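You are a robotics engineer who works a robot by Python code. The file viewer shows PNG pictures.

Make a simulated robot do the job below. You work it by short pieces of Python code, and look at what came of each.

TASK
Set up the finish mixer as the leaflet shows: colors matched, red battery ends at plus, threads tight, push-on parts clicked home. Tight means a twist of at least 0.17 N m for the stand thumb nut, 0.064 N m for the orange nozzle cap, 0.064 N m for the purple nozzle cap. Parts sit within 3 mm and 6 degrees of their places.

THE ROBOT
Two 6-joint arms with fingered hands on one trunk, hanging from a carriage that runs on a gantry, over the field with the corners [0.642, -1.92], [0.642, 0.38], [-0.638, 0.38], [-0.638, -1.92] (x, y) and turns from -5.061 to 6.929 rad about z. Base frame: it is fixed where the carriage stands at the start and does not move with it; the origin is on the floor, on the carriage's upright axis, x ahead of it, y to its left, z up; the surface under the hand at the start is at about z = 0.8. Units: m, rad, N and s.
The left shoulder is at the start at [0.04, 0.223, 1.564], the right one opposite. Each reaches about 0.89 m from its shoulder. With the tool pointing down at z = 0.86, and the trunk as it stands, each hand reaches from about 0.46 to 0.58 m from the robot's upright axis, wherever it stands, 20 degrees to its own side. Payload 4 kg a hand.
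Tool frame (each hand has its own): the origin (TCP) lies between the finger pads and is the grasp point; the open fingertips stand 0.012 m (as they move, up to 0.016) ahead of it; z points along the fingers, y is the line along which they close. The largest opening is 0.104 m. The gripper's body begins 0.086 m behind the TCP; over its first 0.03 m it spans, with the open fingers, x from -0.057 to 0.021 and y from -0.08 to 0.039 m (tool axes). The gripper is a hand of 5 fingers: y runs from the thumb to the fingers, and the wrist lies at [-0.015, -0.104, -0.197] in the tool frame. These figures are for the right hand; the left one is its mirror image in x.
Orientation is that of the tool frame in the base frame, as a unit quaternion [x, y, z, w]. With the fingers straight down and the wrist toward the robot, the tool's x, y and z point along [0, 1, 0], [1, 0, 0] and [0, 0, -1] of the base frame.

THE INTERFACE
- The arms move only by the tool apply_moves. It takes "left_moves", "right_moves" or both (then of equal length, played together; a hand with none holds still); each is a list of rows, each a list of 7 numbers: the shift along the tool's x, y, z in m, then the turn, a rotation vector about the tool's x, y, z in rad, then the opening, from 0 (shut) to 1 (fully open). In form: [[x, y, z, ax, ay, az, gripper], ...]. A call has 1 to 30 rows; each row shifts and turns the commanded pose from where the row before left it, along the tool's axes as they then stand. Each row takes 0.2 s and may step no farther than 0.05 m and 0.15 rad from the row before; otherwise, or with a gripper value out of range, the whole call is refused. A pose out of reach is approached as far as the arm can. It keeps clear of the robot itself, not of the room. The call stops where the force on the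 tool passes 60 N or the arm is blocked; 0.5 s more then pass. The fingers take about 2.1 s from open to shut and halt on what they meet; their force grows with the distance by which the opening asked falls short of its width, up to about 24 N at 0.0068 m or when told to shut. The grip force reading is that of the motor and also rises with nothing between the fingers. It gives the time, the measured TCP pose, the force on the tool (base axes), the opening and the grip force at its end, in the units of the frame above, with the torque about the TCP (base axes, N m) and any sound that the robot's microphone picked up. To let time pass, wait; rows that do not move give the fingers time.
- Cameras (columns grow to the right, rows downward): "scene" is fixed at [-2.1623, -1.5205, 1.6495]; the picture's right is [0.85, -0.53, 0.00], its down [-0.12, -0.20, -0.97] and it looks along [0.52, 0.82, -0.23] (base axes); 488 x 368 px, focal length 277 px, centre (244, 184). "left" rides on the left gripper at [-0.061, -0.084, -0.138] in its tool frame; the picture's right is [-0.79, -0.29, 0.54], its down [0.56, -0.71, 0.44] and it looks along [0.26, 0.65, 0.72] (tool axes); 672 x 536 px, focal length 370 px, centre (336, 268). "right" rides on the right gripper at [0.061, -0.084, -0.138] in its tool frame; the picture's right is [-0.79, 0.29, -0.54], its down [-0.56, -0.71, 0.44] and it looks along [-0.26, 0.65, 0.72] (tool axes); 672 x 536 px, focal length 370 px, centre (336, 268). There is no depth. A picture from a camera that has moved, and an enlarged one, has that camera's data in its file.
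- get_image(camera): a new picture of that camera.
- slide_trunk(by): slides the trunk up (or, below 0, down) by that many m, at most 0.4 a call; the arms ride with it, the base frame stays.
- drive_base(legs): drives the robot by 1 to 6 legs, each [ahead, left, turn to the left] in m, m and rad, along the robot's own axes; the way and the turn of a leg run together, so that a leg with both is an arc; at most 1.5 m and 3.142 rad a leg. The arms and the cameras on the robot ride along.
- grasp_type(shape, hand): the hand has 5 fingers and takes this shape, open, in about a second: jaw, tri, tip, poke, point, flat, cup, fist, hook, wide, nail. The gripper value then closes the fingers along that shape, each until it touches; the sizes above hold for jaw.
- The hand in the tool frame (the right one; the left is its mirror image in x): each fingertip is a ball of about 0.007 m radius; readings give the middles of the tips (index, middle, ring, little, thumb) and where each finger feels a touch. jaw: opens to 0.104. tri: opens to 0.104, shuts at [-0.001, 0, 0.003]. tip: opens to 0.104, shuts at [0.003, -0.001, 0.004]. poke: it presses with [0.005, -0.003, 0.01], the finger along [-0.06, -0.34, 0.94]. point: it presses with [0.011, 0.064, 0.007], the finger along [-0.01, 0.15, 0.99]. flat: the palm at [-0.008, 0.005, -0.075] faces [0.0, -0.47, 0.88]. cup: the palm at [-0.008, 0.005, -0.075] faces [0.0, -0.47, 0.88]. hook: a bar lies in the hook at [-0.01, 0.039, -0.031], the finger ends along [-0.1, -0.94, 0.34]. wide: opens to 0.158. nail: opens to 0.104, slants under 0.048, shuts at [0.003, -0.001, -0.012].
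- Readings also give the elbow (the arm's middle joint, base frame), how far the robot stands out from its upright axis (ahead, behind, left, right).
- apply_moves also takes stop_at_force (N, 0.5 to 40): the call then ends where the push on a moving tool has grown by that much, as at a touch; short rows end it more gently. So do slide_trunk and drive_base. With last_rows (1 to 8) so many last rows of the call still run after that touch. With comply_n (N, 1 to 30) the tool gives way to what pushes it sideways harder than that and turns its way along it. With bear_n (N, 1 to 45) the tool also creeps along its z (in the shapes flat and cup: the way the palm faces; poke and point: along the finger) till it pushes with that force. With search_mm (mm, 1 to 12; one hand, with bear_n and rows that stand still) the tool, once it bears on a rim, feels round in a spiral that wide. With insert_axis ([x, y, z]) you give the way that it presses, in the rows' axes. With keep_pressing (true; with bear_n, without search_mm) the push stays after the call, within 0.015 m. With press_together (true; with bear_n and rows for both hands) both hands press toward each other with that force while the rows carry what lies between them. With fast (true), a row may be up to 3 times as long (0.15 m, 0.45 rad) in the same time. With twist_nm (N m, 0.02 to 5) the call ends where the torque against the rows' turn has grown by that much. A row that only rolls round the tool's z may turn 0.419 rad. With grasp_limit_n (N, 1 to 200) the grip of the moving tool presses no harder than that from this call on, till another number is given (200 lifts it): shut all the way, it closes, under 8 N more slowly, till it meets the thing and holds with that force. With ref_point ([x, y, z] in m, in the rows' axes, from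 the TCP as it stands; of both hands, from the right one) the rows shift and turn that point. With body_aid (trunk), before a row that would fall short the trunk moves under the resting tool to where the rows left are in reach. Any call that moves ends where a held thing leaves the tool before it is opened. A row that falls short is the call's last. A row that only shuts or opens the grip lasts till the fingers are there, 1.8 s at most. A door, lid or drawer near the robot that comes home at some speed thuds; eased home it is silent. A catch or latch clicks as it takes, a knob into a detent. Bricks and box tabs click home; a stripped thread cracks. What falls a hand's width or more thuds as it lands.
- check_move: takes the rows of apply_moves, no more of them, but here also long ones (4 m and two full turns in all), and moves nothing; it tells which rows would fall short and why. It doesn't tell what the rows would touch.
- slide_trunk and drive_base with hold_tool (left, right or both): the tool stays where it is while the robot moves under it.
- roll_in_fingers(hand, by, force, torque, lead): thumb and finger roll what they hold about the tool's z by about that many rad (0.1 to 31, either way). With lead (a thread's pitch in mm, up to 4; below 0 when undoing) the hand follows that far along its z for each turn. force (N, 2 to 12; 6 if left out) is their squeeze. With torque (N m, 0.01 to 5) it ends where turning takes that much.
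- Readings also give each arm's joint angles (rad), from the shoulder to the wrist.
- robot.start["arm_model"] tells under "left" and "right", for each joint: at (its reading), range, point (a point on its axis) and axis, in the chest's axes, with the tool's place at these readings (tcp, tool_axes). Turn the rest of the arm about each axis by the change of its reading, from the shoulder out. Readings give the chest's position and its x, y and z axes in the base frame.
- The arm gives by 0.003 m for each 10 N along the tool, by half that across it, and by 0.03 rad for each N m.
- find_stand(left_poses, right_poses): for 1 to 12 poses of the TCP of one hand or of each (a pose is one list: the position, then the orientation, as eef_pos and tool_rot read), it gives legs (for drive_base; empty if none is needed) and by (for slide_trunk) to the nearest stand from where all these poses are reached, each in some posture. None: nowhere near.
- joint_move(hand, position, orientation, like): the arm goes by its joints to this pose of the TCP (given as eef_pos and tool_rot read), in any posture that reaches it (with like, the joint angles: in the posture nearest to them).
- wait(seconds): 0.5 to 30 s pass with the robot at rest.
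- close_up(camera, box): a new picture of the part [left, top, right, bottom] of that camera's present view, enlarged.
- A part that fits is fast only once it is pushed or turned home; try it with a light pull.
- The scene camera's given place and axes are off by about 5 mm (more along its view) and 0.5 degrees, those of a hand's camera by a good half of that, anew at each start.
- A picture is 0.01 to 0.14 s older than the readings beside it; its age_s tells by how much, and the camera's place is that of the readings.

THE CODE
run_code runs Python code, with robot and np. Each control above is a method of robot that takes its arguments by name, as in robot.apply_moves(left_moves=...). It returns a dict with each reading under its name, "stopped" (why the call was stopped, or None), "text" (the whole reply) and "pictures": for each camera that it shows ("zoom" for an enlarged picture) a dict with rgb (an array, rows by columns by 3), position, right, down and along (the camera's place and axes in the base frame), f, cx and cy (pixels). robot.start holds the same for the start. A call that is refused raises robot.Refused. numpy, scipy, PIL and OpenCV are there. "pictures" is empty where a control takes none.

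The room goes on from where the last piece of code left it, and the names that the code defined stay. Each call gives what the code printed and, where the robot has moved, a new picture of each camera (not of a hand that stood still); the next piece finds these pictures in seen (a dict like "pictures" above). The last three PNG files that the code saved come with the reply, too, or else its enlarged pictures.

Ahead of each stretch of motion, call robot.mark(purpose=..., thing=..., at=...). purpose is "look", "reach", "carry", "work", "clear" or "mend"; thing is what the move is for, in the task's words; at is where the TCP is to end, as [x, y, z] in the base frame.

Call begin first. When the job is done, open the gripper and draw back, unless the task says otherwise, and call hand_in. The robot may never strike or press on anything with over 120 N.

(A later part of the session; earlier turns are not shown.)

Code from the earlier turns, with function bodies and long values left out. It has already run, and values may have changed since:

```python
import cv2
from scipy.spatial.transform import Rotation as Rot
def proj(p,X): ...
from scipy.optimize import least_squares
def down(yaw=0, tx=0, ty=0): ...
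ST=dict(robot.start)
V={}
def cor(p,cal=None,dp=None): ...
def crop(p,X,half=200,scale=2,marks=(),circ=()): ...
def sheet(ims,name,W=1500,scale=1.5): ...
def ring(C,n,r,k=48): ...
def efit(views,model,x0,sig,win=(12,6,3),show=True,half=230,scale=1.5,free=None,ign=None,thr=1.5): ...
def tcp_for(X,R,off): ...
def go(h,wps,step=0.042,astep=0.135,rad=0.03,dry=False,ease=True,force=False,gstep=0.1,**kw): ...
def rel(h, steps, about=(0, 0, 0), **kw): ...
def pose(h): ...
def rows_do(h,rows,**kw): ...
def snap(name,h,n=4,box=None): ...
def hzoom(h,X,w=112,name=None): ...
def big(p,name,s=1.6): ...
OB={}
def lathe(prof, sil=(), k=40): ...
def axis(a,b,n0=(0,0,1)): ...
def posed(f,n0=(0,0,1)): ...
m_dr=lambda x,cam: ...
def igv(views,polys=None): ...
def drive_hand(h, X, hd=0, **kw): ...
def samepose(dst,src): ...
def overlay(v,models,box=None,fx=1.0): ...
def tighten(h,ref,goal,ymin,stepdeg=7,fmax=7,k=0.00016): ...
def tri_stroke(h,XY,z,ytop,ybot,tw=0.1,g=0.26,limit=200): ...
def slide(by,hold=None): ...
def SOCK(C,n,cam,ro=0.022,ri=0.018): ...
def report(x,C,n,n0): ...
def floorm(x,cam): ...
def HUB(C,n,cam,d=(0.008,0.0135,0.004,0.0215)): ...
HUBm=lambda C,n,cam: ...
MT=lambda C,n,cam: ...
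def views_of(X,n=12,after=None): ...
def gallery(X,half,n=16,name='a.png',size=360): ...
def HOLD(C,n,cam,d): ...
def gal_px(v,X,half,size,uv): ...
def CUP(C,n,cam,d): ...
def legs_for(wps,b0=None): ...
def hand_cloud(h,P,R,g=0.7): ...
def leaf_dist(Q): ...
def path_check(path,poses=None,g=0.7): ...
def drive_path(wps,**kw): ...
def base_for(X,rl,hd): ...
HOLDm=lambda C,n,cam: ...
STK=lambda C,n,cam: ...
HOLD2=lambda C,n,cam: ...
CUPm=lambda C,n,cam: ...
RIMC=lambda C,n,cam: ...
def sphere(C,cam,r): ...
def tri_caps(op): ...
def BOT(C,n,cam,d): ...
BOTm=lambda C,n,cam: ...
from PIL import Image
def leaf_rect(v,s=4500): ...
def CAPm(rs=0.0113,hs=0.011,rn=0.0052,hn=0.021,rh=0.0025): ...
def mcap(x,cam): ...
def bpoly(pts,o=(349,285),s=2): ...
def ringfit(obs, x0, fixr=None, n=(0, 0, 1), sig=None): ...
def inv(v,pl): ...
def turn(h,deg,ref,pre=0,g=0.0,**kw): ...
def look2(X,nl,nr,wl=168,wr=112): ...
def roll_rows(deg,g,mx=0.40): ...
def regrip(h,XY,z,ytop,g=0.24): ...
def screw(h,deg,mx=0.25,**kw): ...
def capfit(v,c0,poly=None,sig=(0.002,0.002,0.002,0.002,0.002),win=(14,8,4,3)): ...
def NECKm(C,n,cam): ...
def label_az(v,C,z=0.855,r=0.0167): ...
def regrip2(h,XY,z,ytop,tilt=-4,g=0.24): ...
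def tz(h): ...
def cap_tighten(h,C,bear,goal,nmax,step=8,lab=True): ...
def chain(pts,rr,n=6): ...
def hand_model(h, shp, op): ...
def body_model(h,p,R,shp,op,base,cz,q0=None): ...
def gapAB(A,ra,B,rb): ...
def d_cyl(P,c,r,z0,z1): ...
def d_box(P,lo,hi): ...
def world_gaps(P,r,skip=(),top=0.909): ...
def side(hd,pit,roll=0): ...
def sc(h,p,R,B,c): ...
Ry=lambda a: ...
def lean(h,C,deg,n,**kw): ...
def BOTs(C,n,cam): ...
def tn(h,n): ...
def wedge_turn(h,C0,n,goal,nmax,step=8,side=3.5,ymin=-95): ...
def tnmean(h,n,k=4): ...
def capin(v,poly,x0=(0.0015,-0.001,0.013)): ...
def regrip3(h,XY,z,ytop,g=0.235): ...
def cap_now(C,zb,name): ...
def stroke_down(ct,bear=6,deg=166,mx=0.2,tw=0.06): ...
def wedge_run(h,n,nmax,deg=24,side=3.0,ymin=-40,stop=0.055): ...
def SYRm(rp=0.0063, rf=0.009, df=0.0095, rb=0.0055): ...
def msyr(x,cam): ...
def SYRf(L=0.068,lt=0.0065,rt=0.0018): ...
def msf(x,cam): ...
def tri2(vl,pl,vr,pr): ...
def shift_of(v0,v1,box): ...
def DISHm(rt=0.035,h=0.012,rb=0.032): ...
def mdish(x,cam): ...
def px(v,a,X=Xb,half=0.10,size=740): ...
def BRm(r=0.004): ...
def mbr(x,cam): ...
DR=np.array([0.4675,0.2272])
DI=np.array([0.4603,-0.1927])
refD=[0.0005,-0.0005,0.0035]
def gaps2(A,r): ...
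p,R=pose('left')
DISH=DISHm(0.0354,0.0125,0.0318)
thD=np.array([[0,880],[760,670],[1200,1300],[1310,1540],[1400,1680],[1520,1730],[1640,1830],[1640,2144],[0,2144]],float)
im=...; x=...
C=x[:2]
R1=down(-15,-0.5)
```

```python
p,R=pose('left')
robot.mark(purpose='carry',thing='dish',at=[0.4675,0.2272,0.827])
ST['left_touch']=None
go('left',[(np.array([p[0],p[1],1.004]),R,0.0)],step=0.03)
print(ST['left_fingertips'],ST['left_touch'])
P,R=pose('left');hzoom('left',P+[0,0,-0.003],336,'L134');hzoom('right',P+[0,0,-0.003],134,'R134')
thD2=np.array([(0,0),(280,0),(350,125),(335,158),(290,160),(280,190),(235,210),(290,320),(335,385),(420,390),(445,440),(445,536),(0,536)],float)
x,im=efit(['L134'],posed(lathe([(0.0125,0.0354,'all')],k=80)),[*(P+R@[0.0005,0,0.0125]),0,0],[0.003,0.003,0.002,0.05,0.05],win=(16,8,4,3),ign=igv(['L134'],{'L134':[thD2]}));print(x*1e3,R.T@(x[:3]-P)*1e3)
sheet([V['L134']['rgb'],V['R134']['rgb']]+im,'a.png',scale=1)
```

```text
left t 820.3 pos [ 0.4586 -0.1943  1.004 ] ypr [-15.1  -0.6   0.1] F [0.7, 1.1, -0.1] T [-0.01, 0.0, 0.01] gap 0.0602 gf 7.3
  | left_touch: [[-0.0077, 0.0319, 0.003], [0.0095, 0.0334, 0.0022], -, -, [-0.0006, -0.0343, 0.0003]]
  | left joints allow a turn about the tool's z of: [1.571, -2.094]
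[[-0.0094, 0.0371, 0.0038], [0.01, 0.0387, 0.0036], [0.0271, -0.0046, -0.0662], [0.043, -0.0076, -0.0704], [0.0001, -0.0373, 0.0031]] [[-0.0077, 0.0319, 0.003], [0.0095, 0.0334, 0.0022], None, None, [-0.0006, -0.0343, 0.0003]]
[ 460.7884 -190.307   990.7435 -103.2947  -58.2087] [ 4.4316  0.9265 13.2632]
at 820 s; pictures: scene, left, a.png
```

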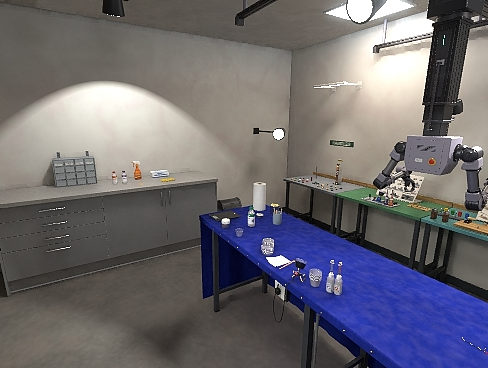

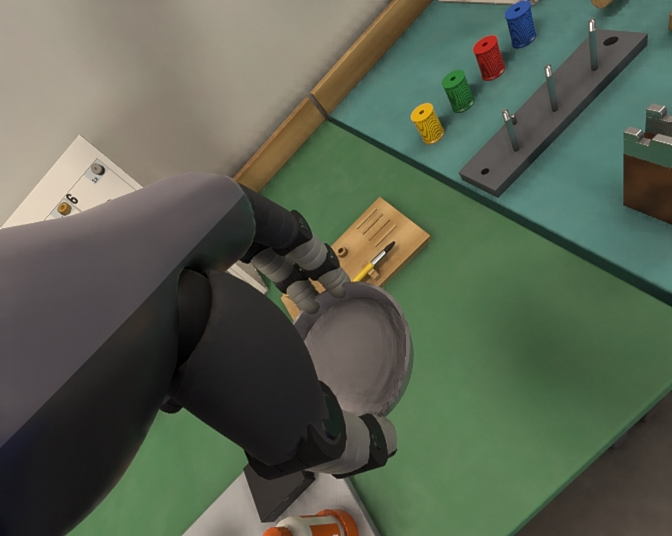

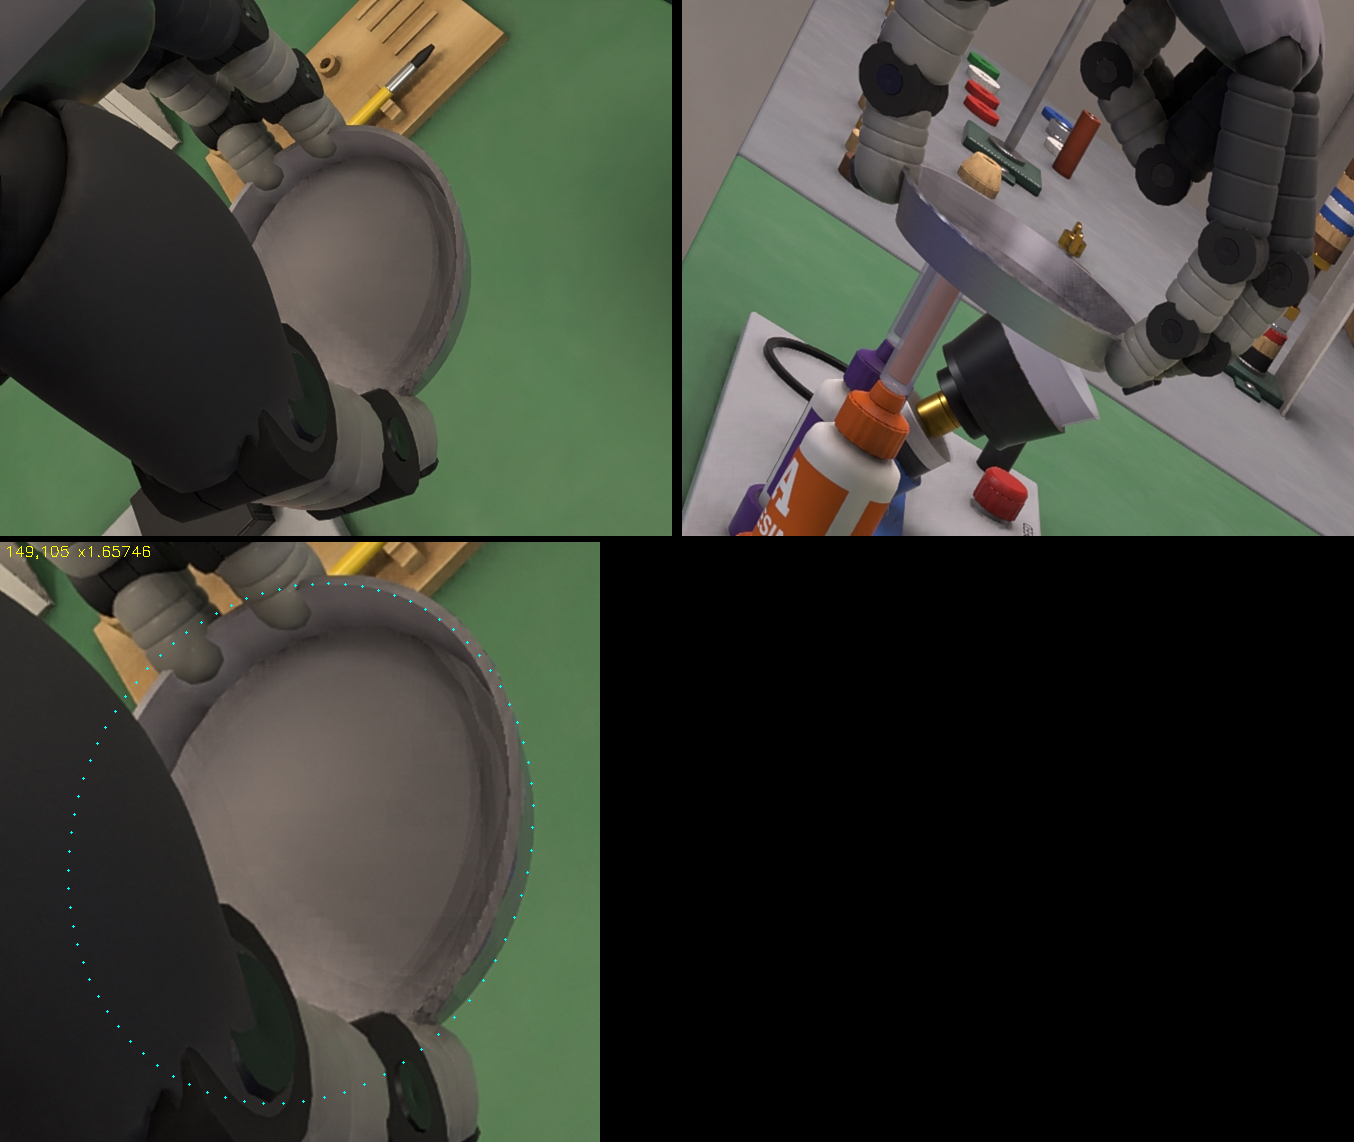

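```python
Image.fromarray(cv2.resize(V['R134']['rgb'][130:420,170:500],None,fx=4,fy=4,interpolation=cv2.INTER_CUBIC)).save('a.png')
hzoom('left',P+[0,0,-0.003],168,'L135');Image.fromarray(cv2.resize(V['L135']['rgb'],None,fx=2,fy=2,interpolation=cv2.INTER_CUBIC)).save('b.png')
```

```text
at 820 s; pictures: a.png, b.png
```

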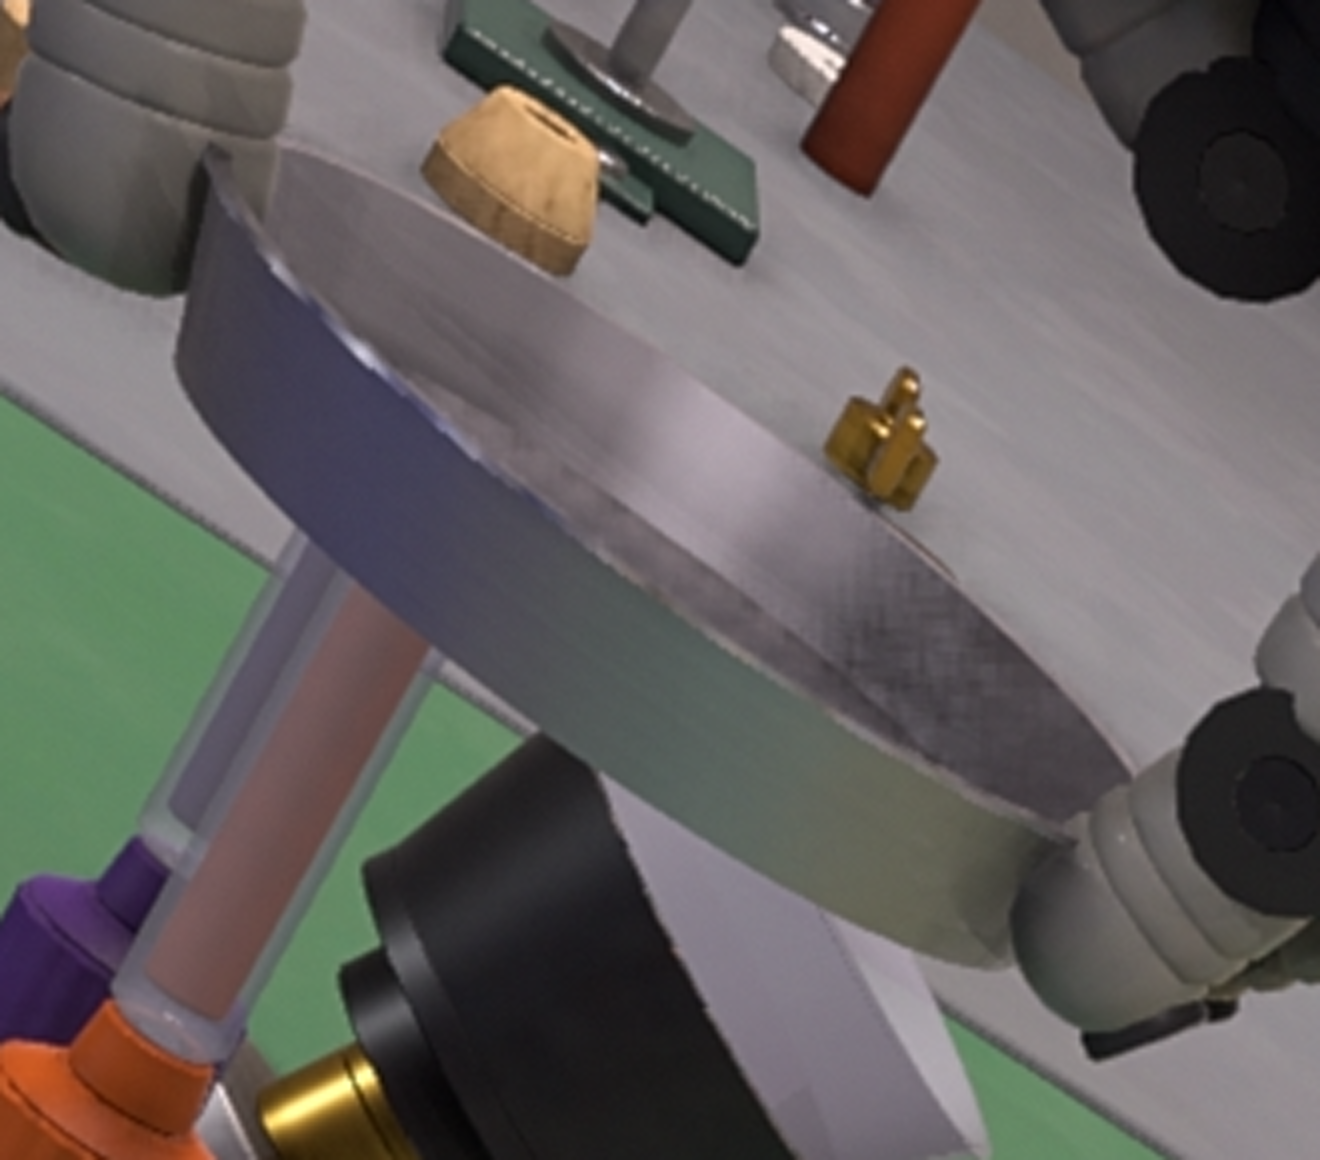

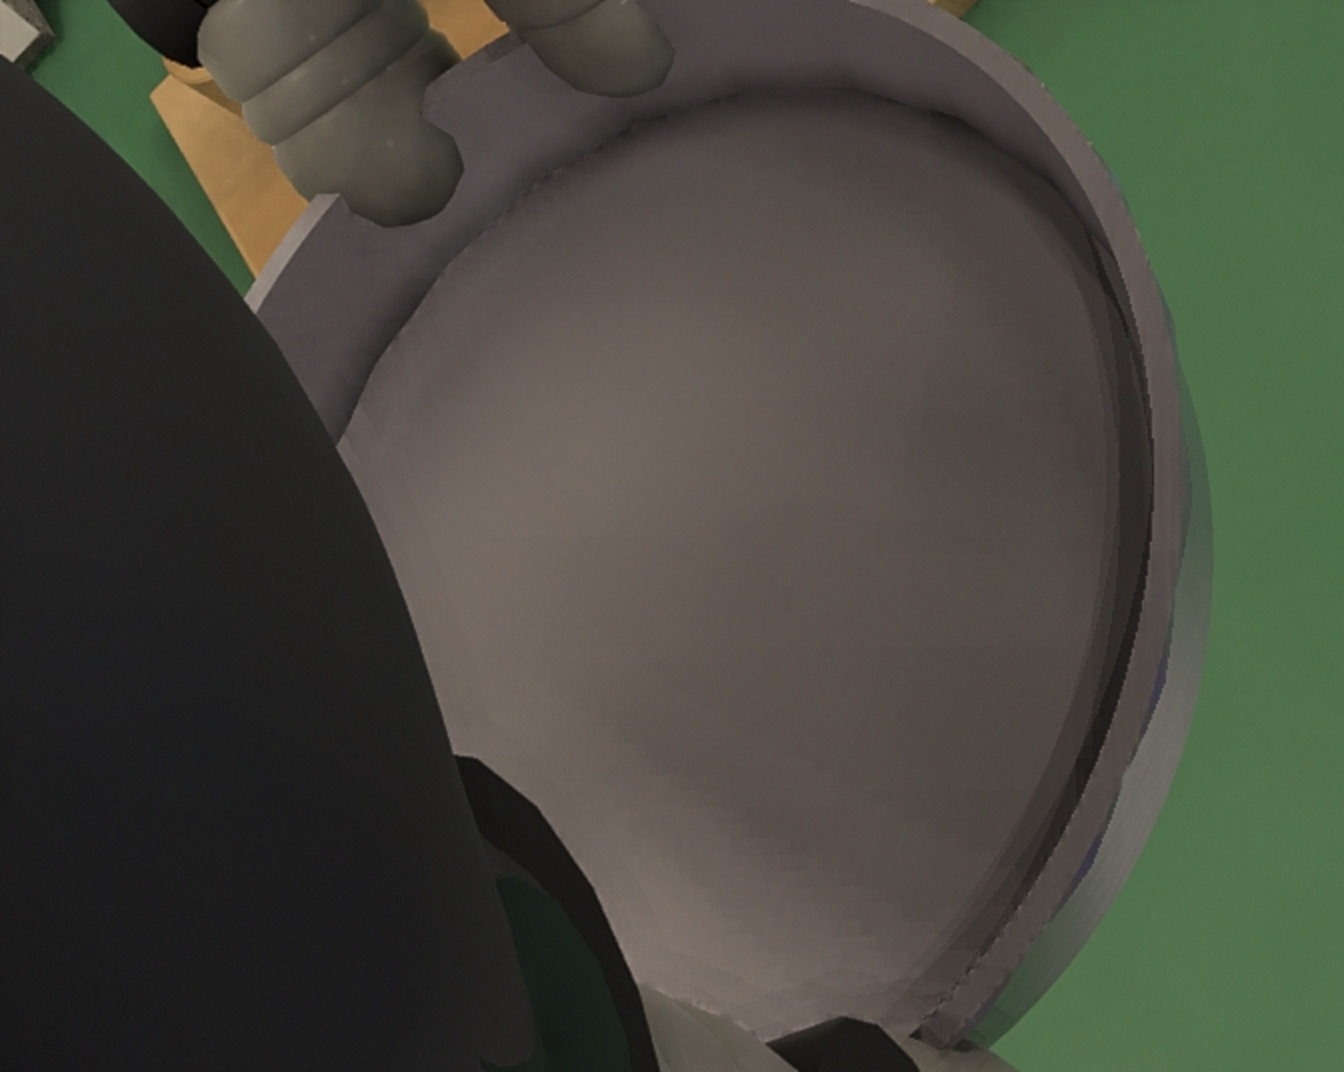

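```python
def ringfit2(obs,x0,sig):
    def f(x):
        o=[];n=axis(x[3],x[4],(0,0,1))
        for v,pts,dz,rr in obs:
            p=cor(V[v]);P_,_,_=ring(x[:3]+n*dz,n,rr,1440);q=proj(p,P_);s=np.linalg.norm(P_[0]-p['position'])/p['f']
            for a in pts:
                i=np.argmin(((q-a)**2).sum(1));t=q[(i+1)%1440]-q[i-1];t/=np.linalg.norm(t);o.append(np.cross(t,a-q[i])*s*1e3)
        return np.r_[o,(x-np.array(x0))/np.array(sig)*0.1]
    r=least_squares(f,np.array(x0,float),x_scale=np.array(sig),diff_step=None);print('rms',np.sqrt(np.mean(r.fun**2)),r.x[:3]*1e3,'tilt deg',np.degrees(r.x[3:5]));return r.x
topL=np.array([(247,298),(280,240),(313,200),(470,58),(510,36),(935,0),(1010,55),(1080,135),(1130,215),(1162,310),(1176,420),(1178,520),(1168,630),(1140,745),(1100,850),(1050,930),(990,1010)])/2
topR=np.array([(300,140),(400,185),(560,280),(700,378),(830,470),(960,580),(1060,685),(1120,760),(270,270),(360,365),(480,465),(600,560),(760,675),(900,760),(1020,822)])/4+[170,130]
botR=np.array([(178,360),(225,455),(300,530),(430,648),(545,735),(640,800),(760,885),(830,925),(930,962)])/4+[170,130]
botL=np.array([(1205,450),(1214,560),(1200,700),(1160,820),(1100,930),(1020,1020)])/2
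xd=ringfit2([('L135',topL,0.0125,0.0354),('R134',topR,0.0125,0.0354),('R134',botR,0.0,0.0318),('L135',botL,0.0,0.0318)],[*(P+R@[0.0005,0,0.0125]),0,0],[0.003,0.003,0.003,0.1,0.1])
DOFF=R.T@(xd[:3]-P);DN=R.T@axis(xd[3],xd[4],(0,0,1));print(DOFF*1e3,DN)
```

```text
rms 0.34148406974840645 [ 459.0844 -192.2606  992.3224] tilt deg [1.0586 0.4487]
[ 2.1062 -0.195  11.667 ] [ 0.0148  0.0259 -0.9996]
at 820 s; pictures: none, as the robot has not moved
```

```python
drive_hand('left',tcp_for([*DR,0.99],pose('left')[1],DOFF))
p,R=pose('left');R1=Rot.from_rotvec(np.radians([0.45,-1.05,0])).as_matrix()@R
go('left',[(tcp_for([*DR,0.832],R1,DOFF),R1,0.0)],step=0.03)
snap('L136','left');snap('R135','right')
big(V['L136'],'a.png',0.5);Image.fromarray(crop(cor(V['R135']),np.array([0.48,0.2,0.84]),260,2.5)).save('b.png')
```

```text
base [ 0.0261 -0.1071  0.0123] 1.4269 None L [0.4622 0.2323 1.0035] R [ 0.4966 -0.2212  1.0303]
left t 825.0 pos [0.4667 0.2255 0.8434] ypr [-14.9  -1.6   0.9] F [-0.5, 1.0, -0.3] T [0.0, -0.05, -0.01] gap 0.0594 gf 7.8
  | left_touch: [[-0.0075, 0.0313, 0.0032], [0.0102, 0.0331, 0.0019], -, -, [0.0005, -0.0337, -0.0002]]
  | left joints allow a turn about the tool's z of: [2.618, -3.142]
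at 825 s; pictures: scene, right, left, a.png, b.png
```

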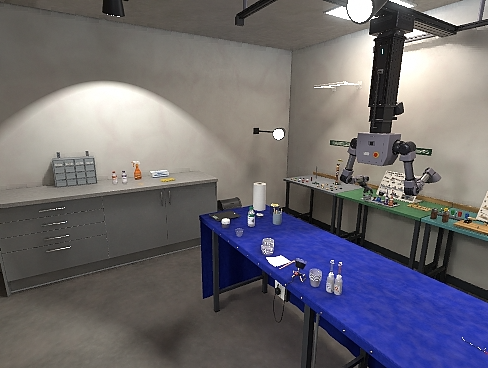

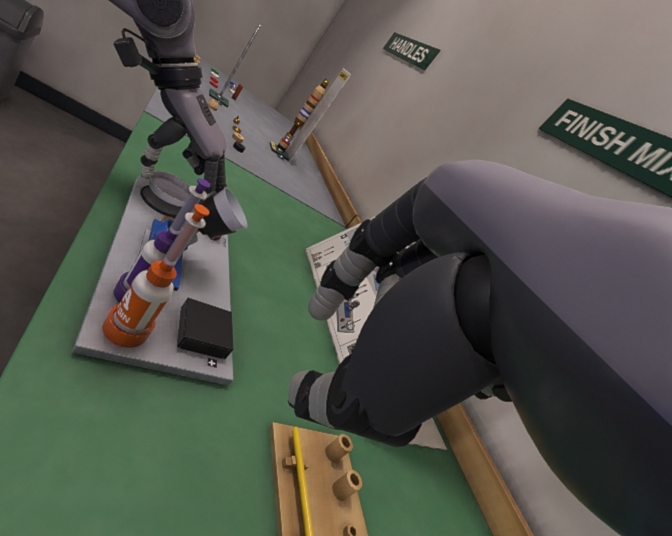

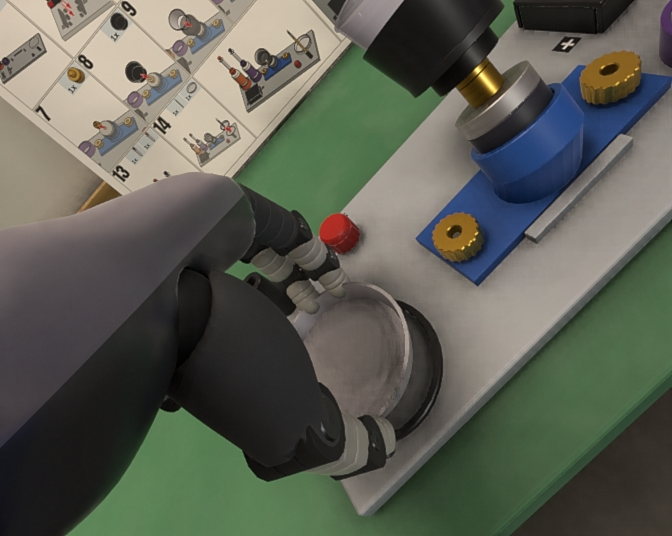

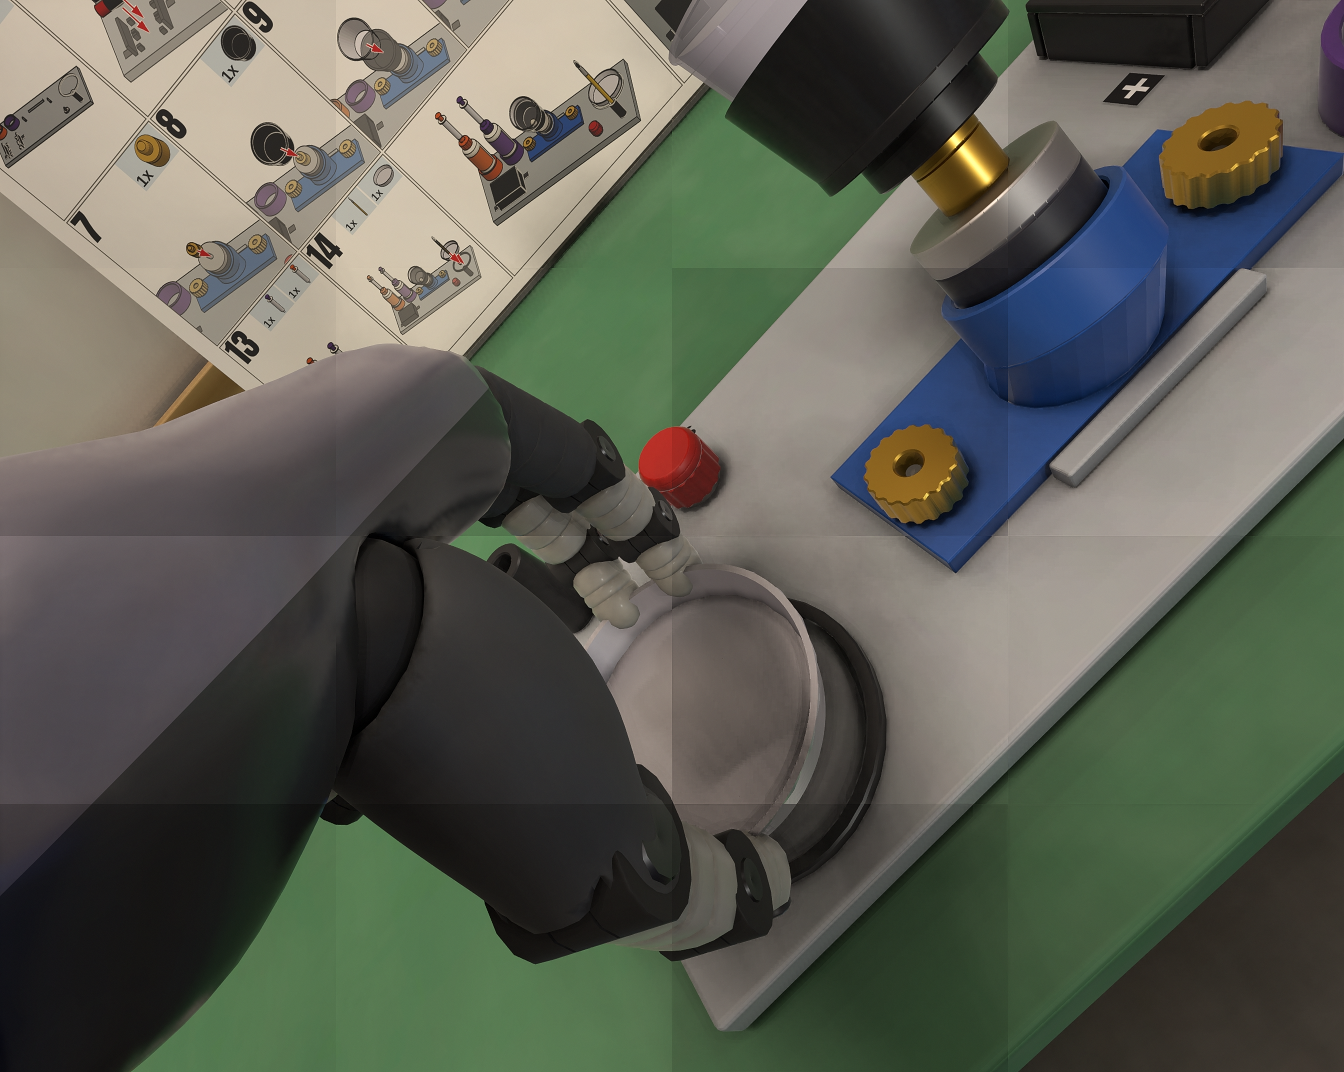

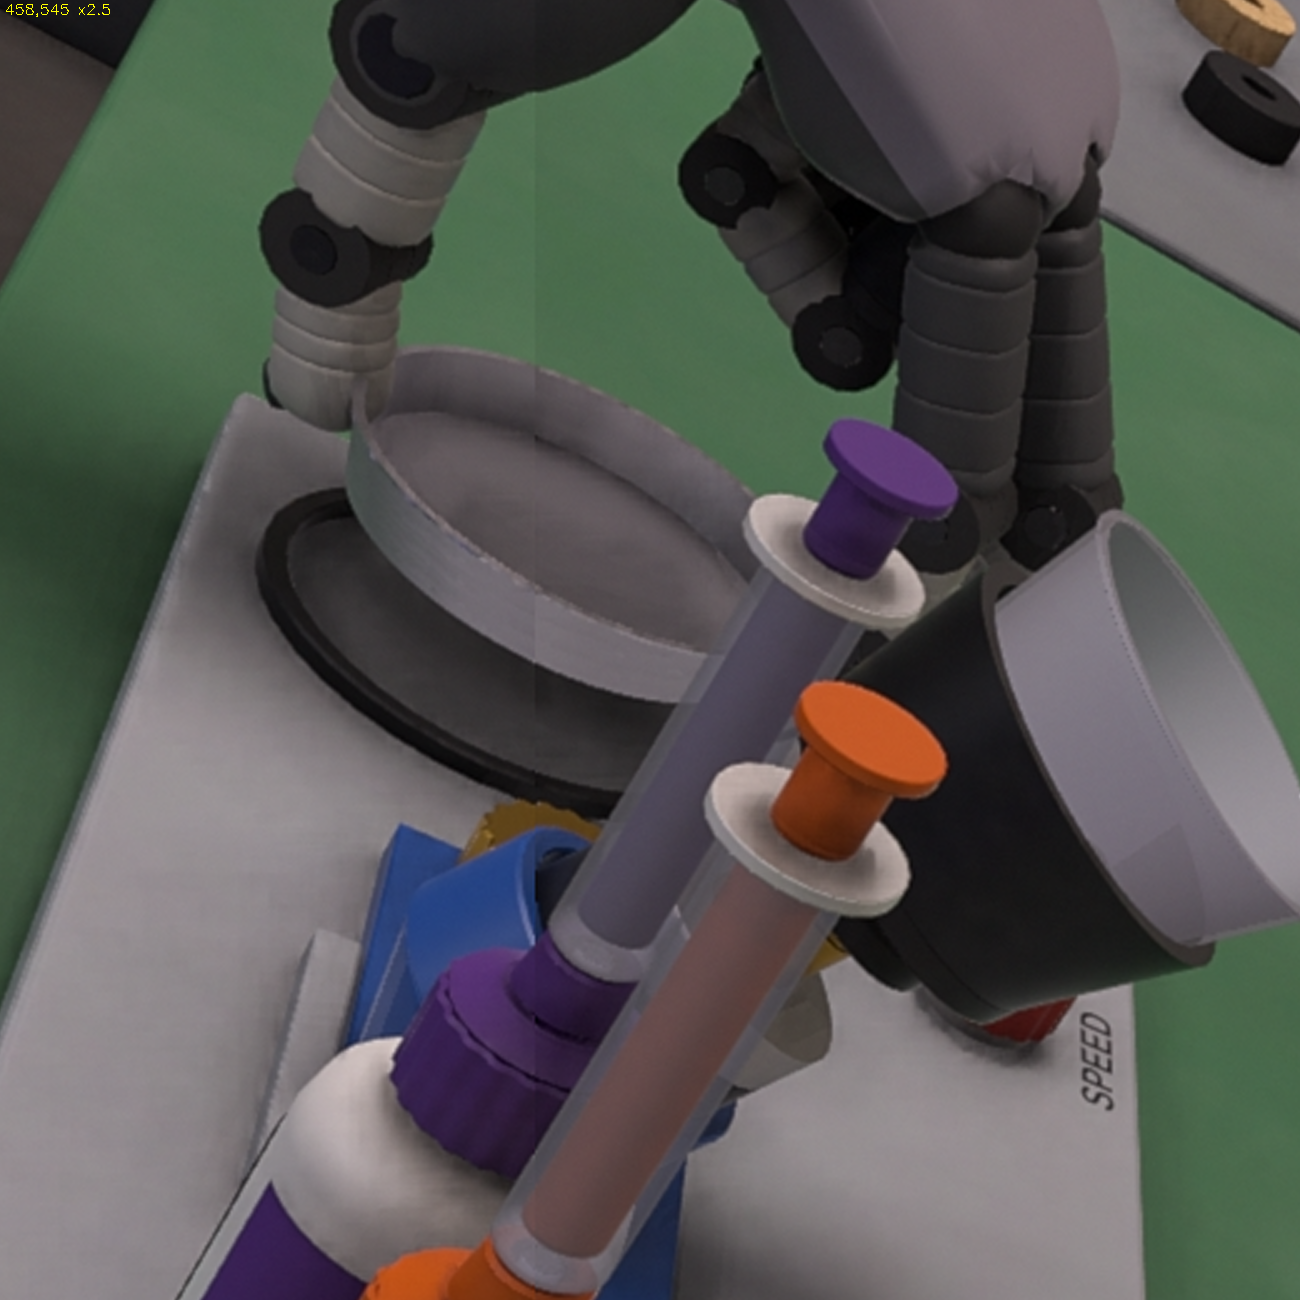

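```python
P,R=pose('left')
hzoom('left',np.array([0.467,0.21,0.82]),224,'L137');samepose('L137','L136')
c0=P+R@DOFF
ims=[]
I=overlay('L137',[lambda cam:DISH(c0,R@DN,cam),lambda cam:m_dr(OB['dr'],cam)],fx=1.0);Image.fromarray(cv2.resize(I,None,fx=2,fy=2,interpolation=cv2.INTER_CUBIC)).save('a.png')
hzoom('right',np.array([0.467,0.227,0.825]),112,'R136');samepose('R136','R135')
I=overlay('R136',[lambda cam:DISH(c0,R@DN,cam),lambda cam:m_dr(OB['dr'],cam)],fx=1.0);Image.fromarray(cv2.resize(I[100:436,130:550],None,fx=3,fy=3,interpolation=cv2.INTER_CUBIC)).save('b.png')
print(c0)
```

```text
[0.4674 0.2276 0.8318]
at 825 s; pictures: a.png, b.png
```

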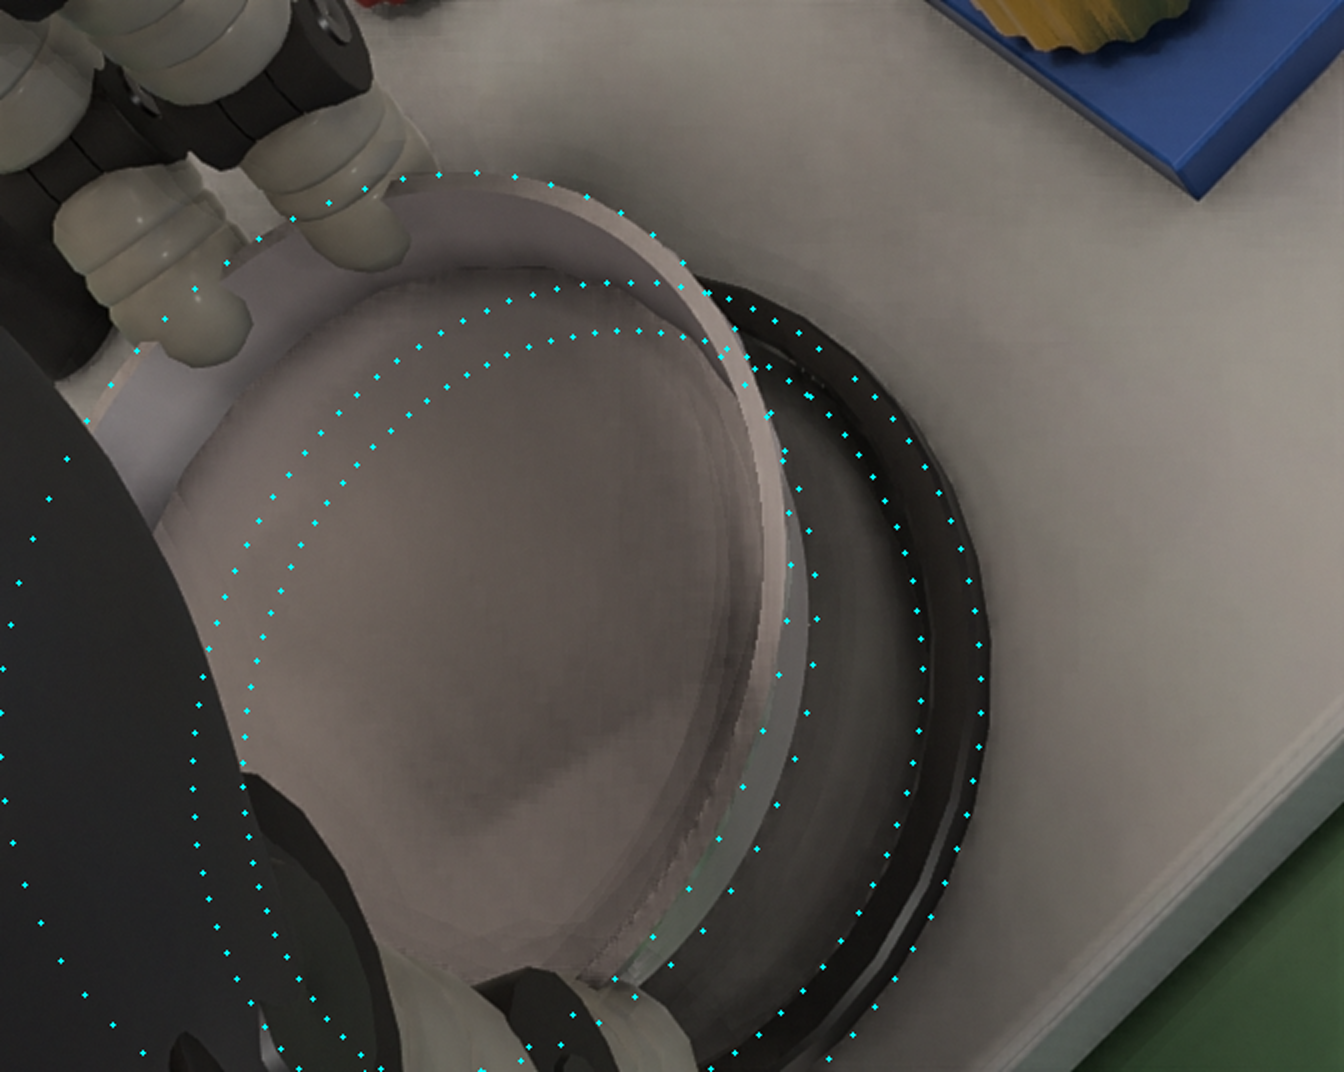

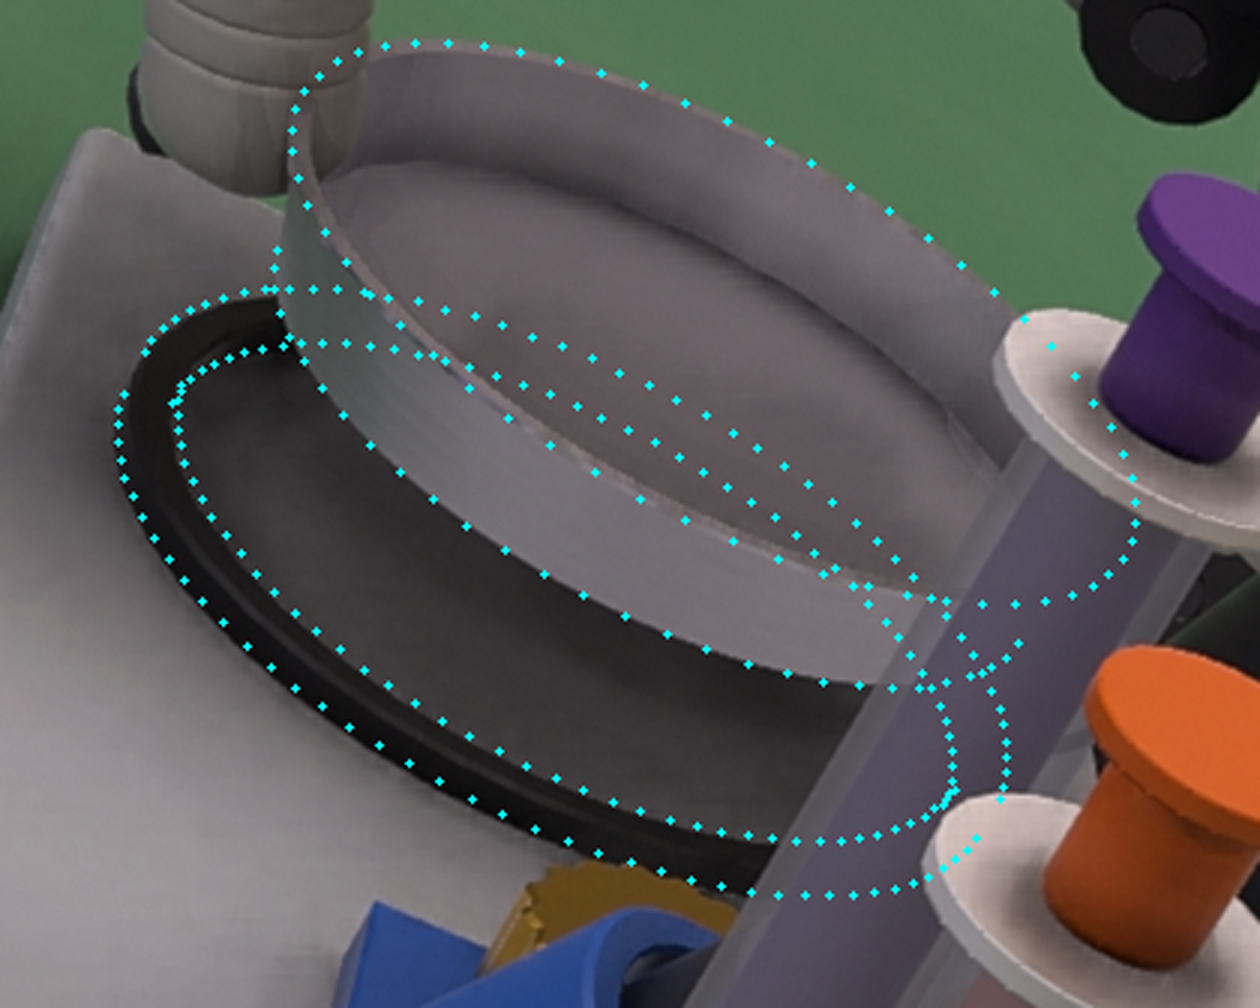

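```python
rgL=np.array([(880,385),(930,455),(962,530),(985,610),(990,690),(982,770),(960,848),(925,925),(880,997),(830,1052)])/2
rgLt=np.array([(700,274),(750,290),(800,315),(840,345)])/2
rgLi=np.array([(850,410),(895,490),(920,570),(931,640),(928,720),(910,800),(880,875),(845,940),(795,1000),(740,1050)])/2
rgR=np.array([(122,430),(130,485),(160,542),(205,598),(270,660),(350,725),(440,778),(530,822)])/3+[130,100]
rgRt=np.array([(150,352),(190,318),(230,302),(275,294)])/3+[130,100]
xr_=ringfit2([('L137',rgL,0,0.0369),('L137',rgLt,0.003,0.0369),('L137',rgLi,0.003,0.0333),('R136',rgR,0,0.0369),('R136',rgRt,0.003,0.0369)],[0.4675,0.2272,0.8138,0,0],[0.002,0.002,0.0007,0.0005,0.0005])
dL=np.array([(85,425),(135,352),(250,240),(400,177),(470,170),(550,182),(620,212),(680,262),(735,330),(768,410),(783,500),(785,600),(765,720),(720,835),(655,935)])/2
dLb=np.array([(803,540),(809,620),(800,705),(772,790),(725,875),(665,950)])/2
dR=np.array([(400,42),(450,39),(520,50),(600,70),(685,101),(770,140),(850,185),(930,237),(995,290)])/3+[130,100]
dRb=np.array([(280,280),(305,358),(370,440),(465,520),(585,592),(705,647),(820,680),(900,686)])/3+[130,100]
xd=ringfit2([('L137',dL,0.0125,0.0354),('L137',dLb,0,0.0314),('R136',dR,0.0125,0.0354),('R136',dRb,0,0.0314)],[*c0,0,0],[0.002,0.002,0.002,0.03,0.03])
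print((xr_[:3]-xd[:3])*1e3)
```

```text
rms 0.28195616626839254 [467.5343 225.8934 814.4987] tilt deg [-0.0529  0.0892]
rms 0.20680840021320088 [467.5396 227.6024 832.0392] tilt deg [0.0005 0.1247]
[ -0.0054  -1.709  -17.5405]
at 825 s; pictures: none, as the robot has not moved
```

```python
z0=pose('left')[0][2]
rel('left',[((0,-0.0016,-0.0115),)],step=0.007)
p1=pose('left')[0]
r=rel('left',[((0.4667-p1[0],0.2239-p1[1],-0.001),),((0.4667-p1[0],0.2239-p1[1],-0.0095),)],step=0.0014,rad=0.0003,ease=False,stop_at_force=2.0)
print('sank',z0-pose('left')[0][2])
hzoom('left',np.array([0.467,0.21,0.82]),224,'L138');hzoom('right',np.array([0.467,0.227,0.825]),112,'R137')
sheet([V['L138']['rgb'],V['R137']['rgb']],'a.png',scale=1)
```

```text
left t 826.0 pos [0.4671 0.2236 0.8319] ypr [-14.9  -1.7   0.9] F [0.2, 0.1, 1.1] T [0.03, 0.0, -0.01] gap 0.0594 gf 8.0
  | left_touch: [[-0.0069, 0.0325, 0.0032], [0.0102, 0.033, 0.0015], -, -, [0.0013, -0.0328, -0.0009]]
  | left joints allow a turn about the tool's z of: [2.618, -3.142]
left t 827.8 pos [0.4676 0.2241 0.8269] ypr [-14.9  -1.6   0.9] F [-0.5, -0.1, 1.7] T [0.02, 0.04, 0.0] gap 0.0594 gf 8.5
  STOPPED: stopped in row 6 (left hand): the force on the tool changed by as much as was asked; the commanded pose now lies on the row's line, as far along as the tool got
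  | left_touch: [[-0.0073, 0.0323, 0.003], [0.0103, 0.033, 0.0013], -, -, [0.0002, -0.0335, 0.0011]]
  | left joints allow a turn about the tool's z of: [2.618, -3.142]
  | stopped in row 6 (left hand): the force on the tool changed by as much as was asked; the commanded pose now lies on the row's line, as far along as the tool got
sank 0.01645895400666464
at 828 s; pictures: scene, left, a.png
```

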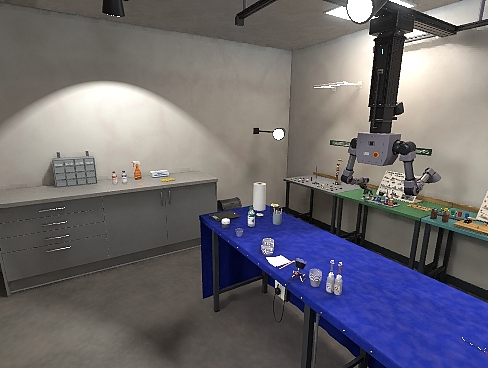

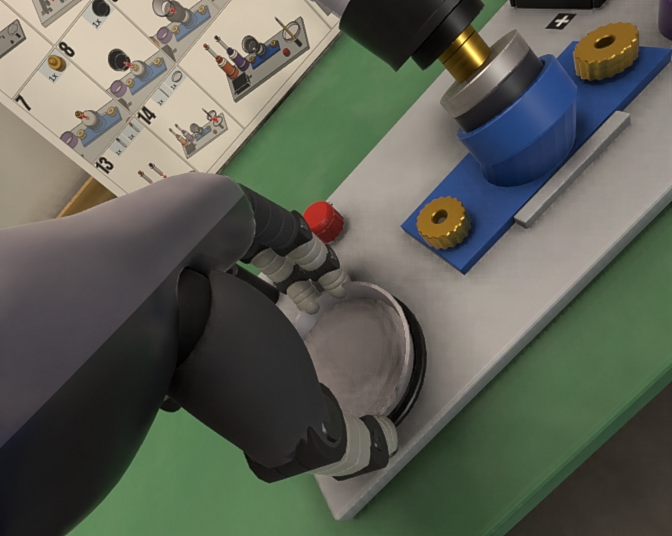

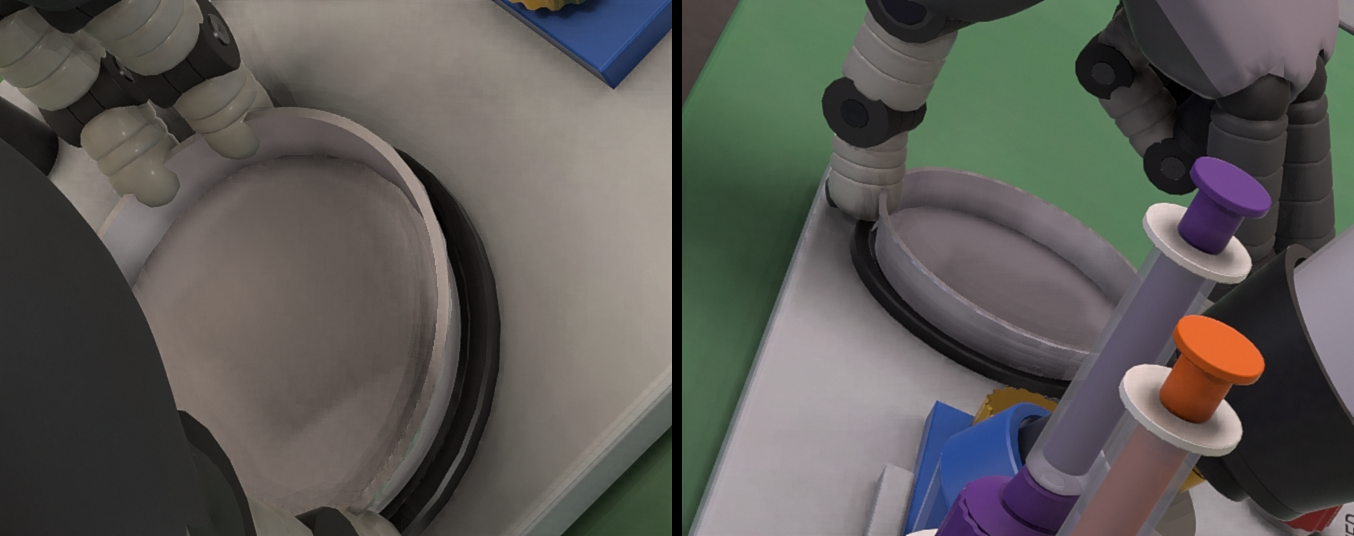

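```python
P,R=pose('left');c0=P+R@DOFF
mk=lambda ci,q:(q[:,0]<260)|(q[:,1]>500)
x1,im1=efit(['L138'],posed(lathe([(0,0.0369,'front')],k=120)),[0.4675,0.2259,0.8145,0,0],[0.002,0.002,0.0001,1e-4,1e-4],win=(8,5,3),ign=lambda ci,q:(q[:,0]<400))
x2,im2=efit(['L138'],posed(lathe([(0.0125,0.0354,'all')],k=120)),[c0[0],c0[1],c0[2]+0.0002,0,0],[0.002,0.002,0.0001,1e-4,1e-4],win=(6,4,3),ign=lambda ci,q:((q[:,0]<255)&~((q[:,1]>200)&(q[:,1]<232)&(q[:,0]>90)))|(q[:,1]>330))
print(x1[:3]*1e3,x2[:3]*1e3,(x1-x2)[:3]*1e3)
sheet(im1+im2+[cv2.resize(V['R137']['rgb'][150:420,130:470],None,fx=3,fy=3,interpolation=cv2.INTER_CUBIC)],'a.png',scale=1)
```

```text
[467.9287 226.3411 814.4839] [468.1896 225.9602 815.4834] [-0.2609  0.3809 -0.9994]
at 828 s; pictures: a.png
```

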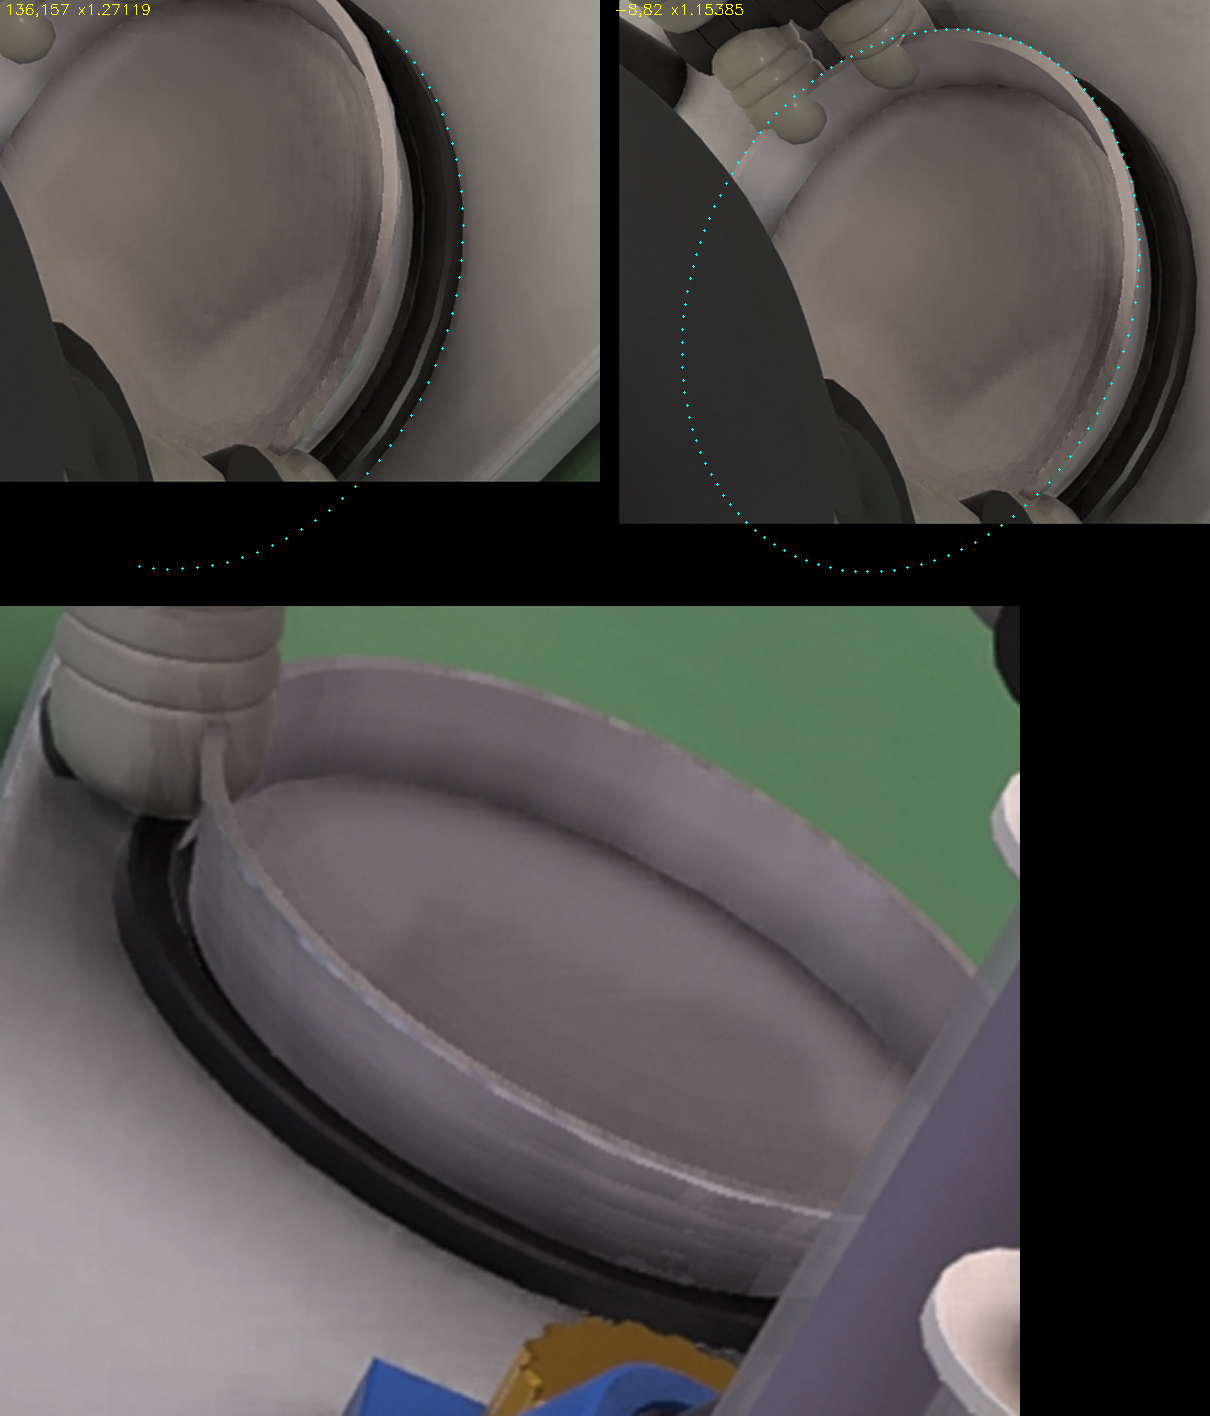

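```python
robot.mark(purpose='clear',thing='dish',at=[0.4676,0.224,0.96])
ST['left_touch']=None
rows_do('left',[[0,0,0,0,0,0,0.78]]);print(ST['left_touch'],ST['left_fingertips'])
hzoom('left',np.array([0.467,0.21,0.82]),224,'L139');hzoom('right',np.array([0.467,0.227,0.825]),112,'R138')
sheet([V['L139']['rgb'],V['R138']['rgb']],'a.png',scale=1)
```

```text
left t 829.3 pos [0.4676 0.224  0.8268] ypr [-14.9  -1.7   0.9] F [-0.4, -0.5, -0.1] T [0.0, 0.02, -0.02] gap 0.0813 gf 0.0
  | left_mean force: [-0.05, -0.09, 0.69]
  | right_mean force: [-0.11, -0.09, 0.2]
  | left joints allow a turn about the tool's z of: [2.618, -3.142]
None [[-0.0106, 0.0468, 0.0051], [0.0101, 0.0478, 0.0041], [0.0257, -0.0073, -0.0561], [0.042, -0.0094, -0.0619], [0.0, -0.0491, 0.0031]]
at 829 s; pictures: scene, left, a.png
```

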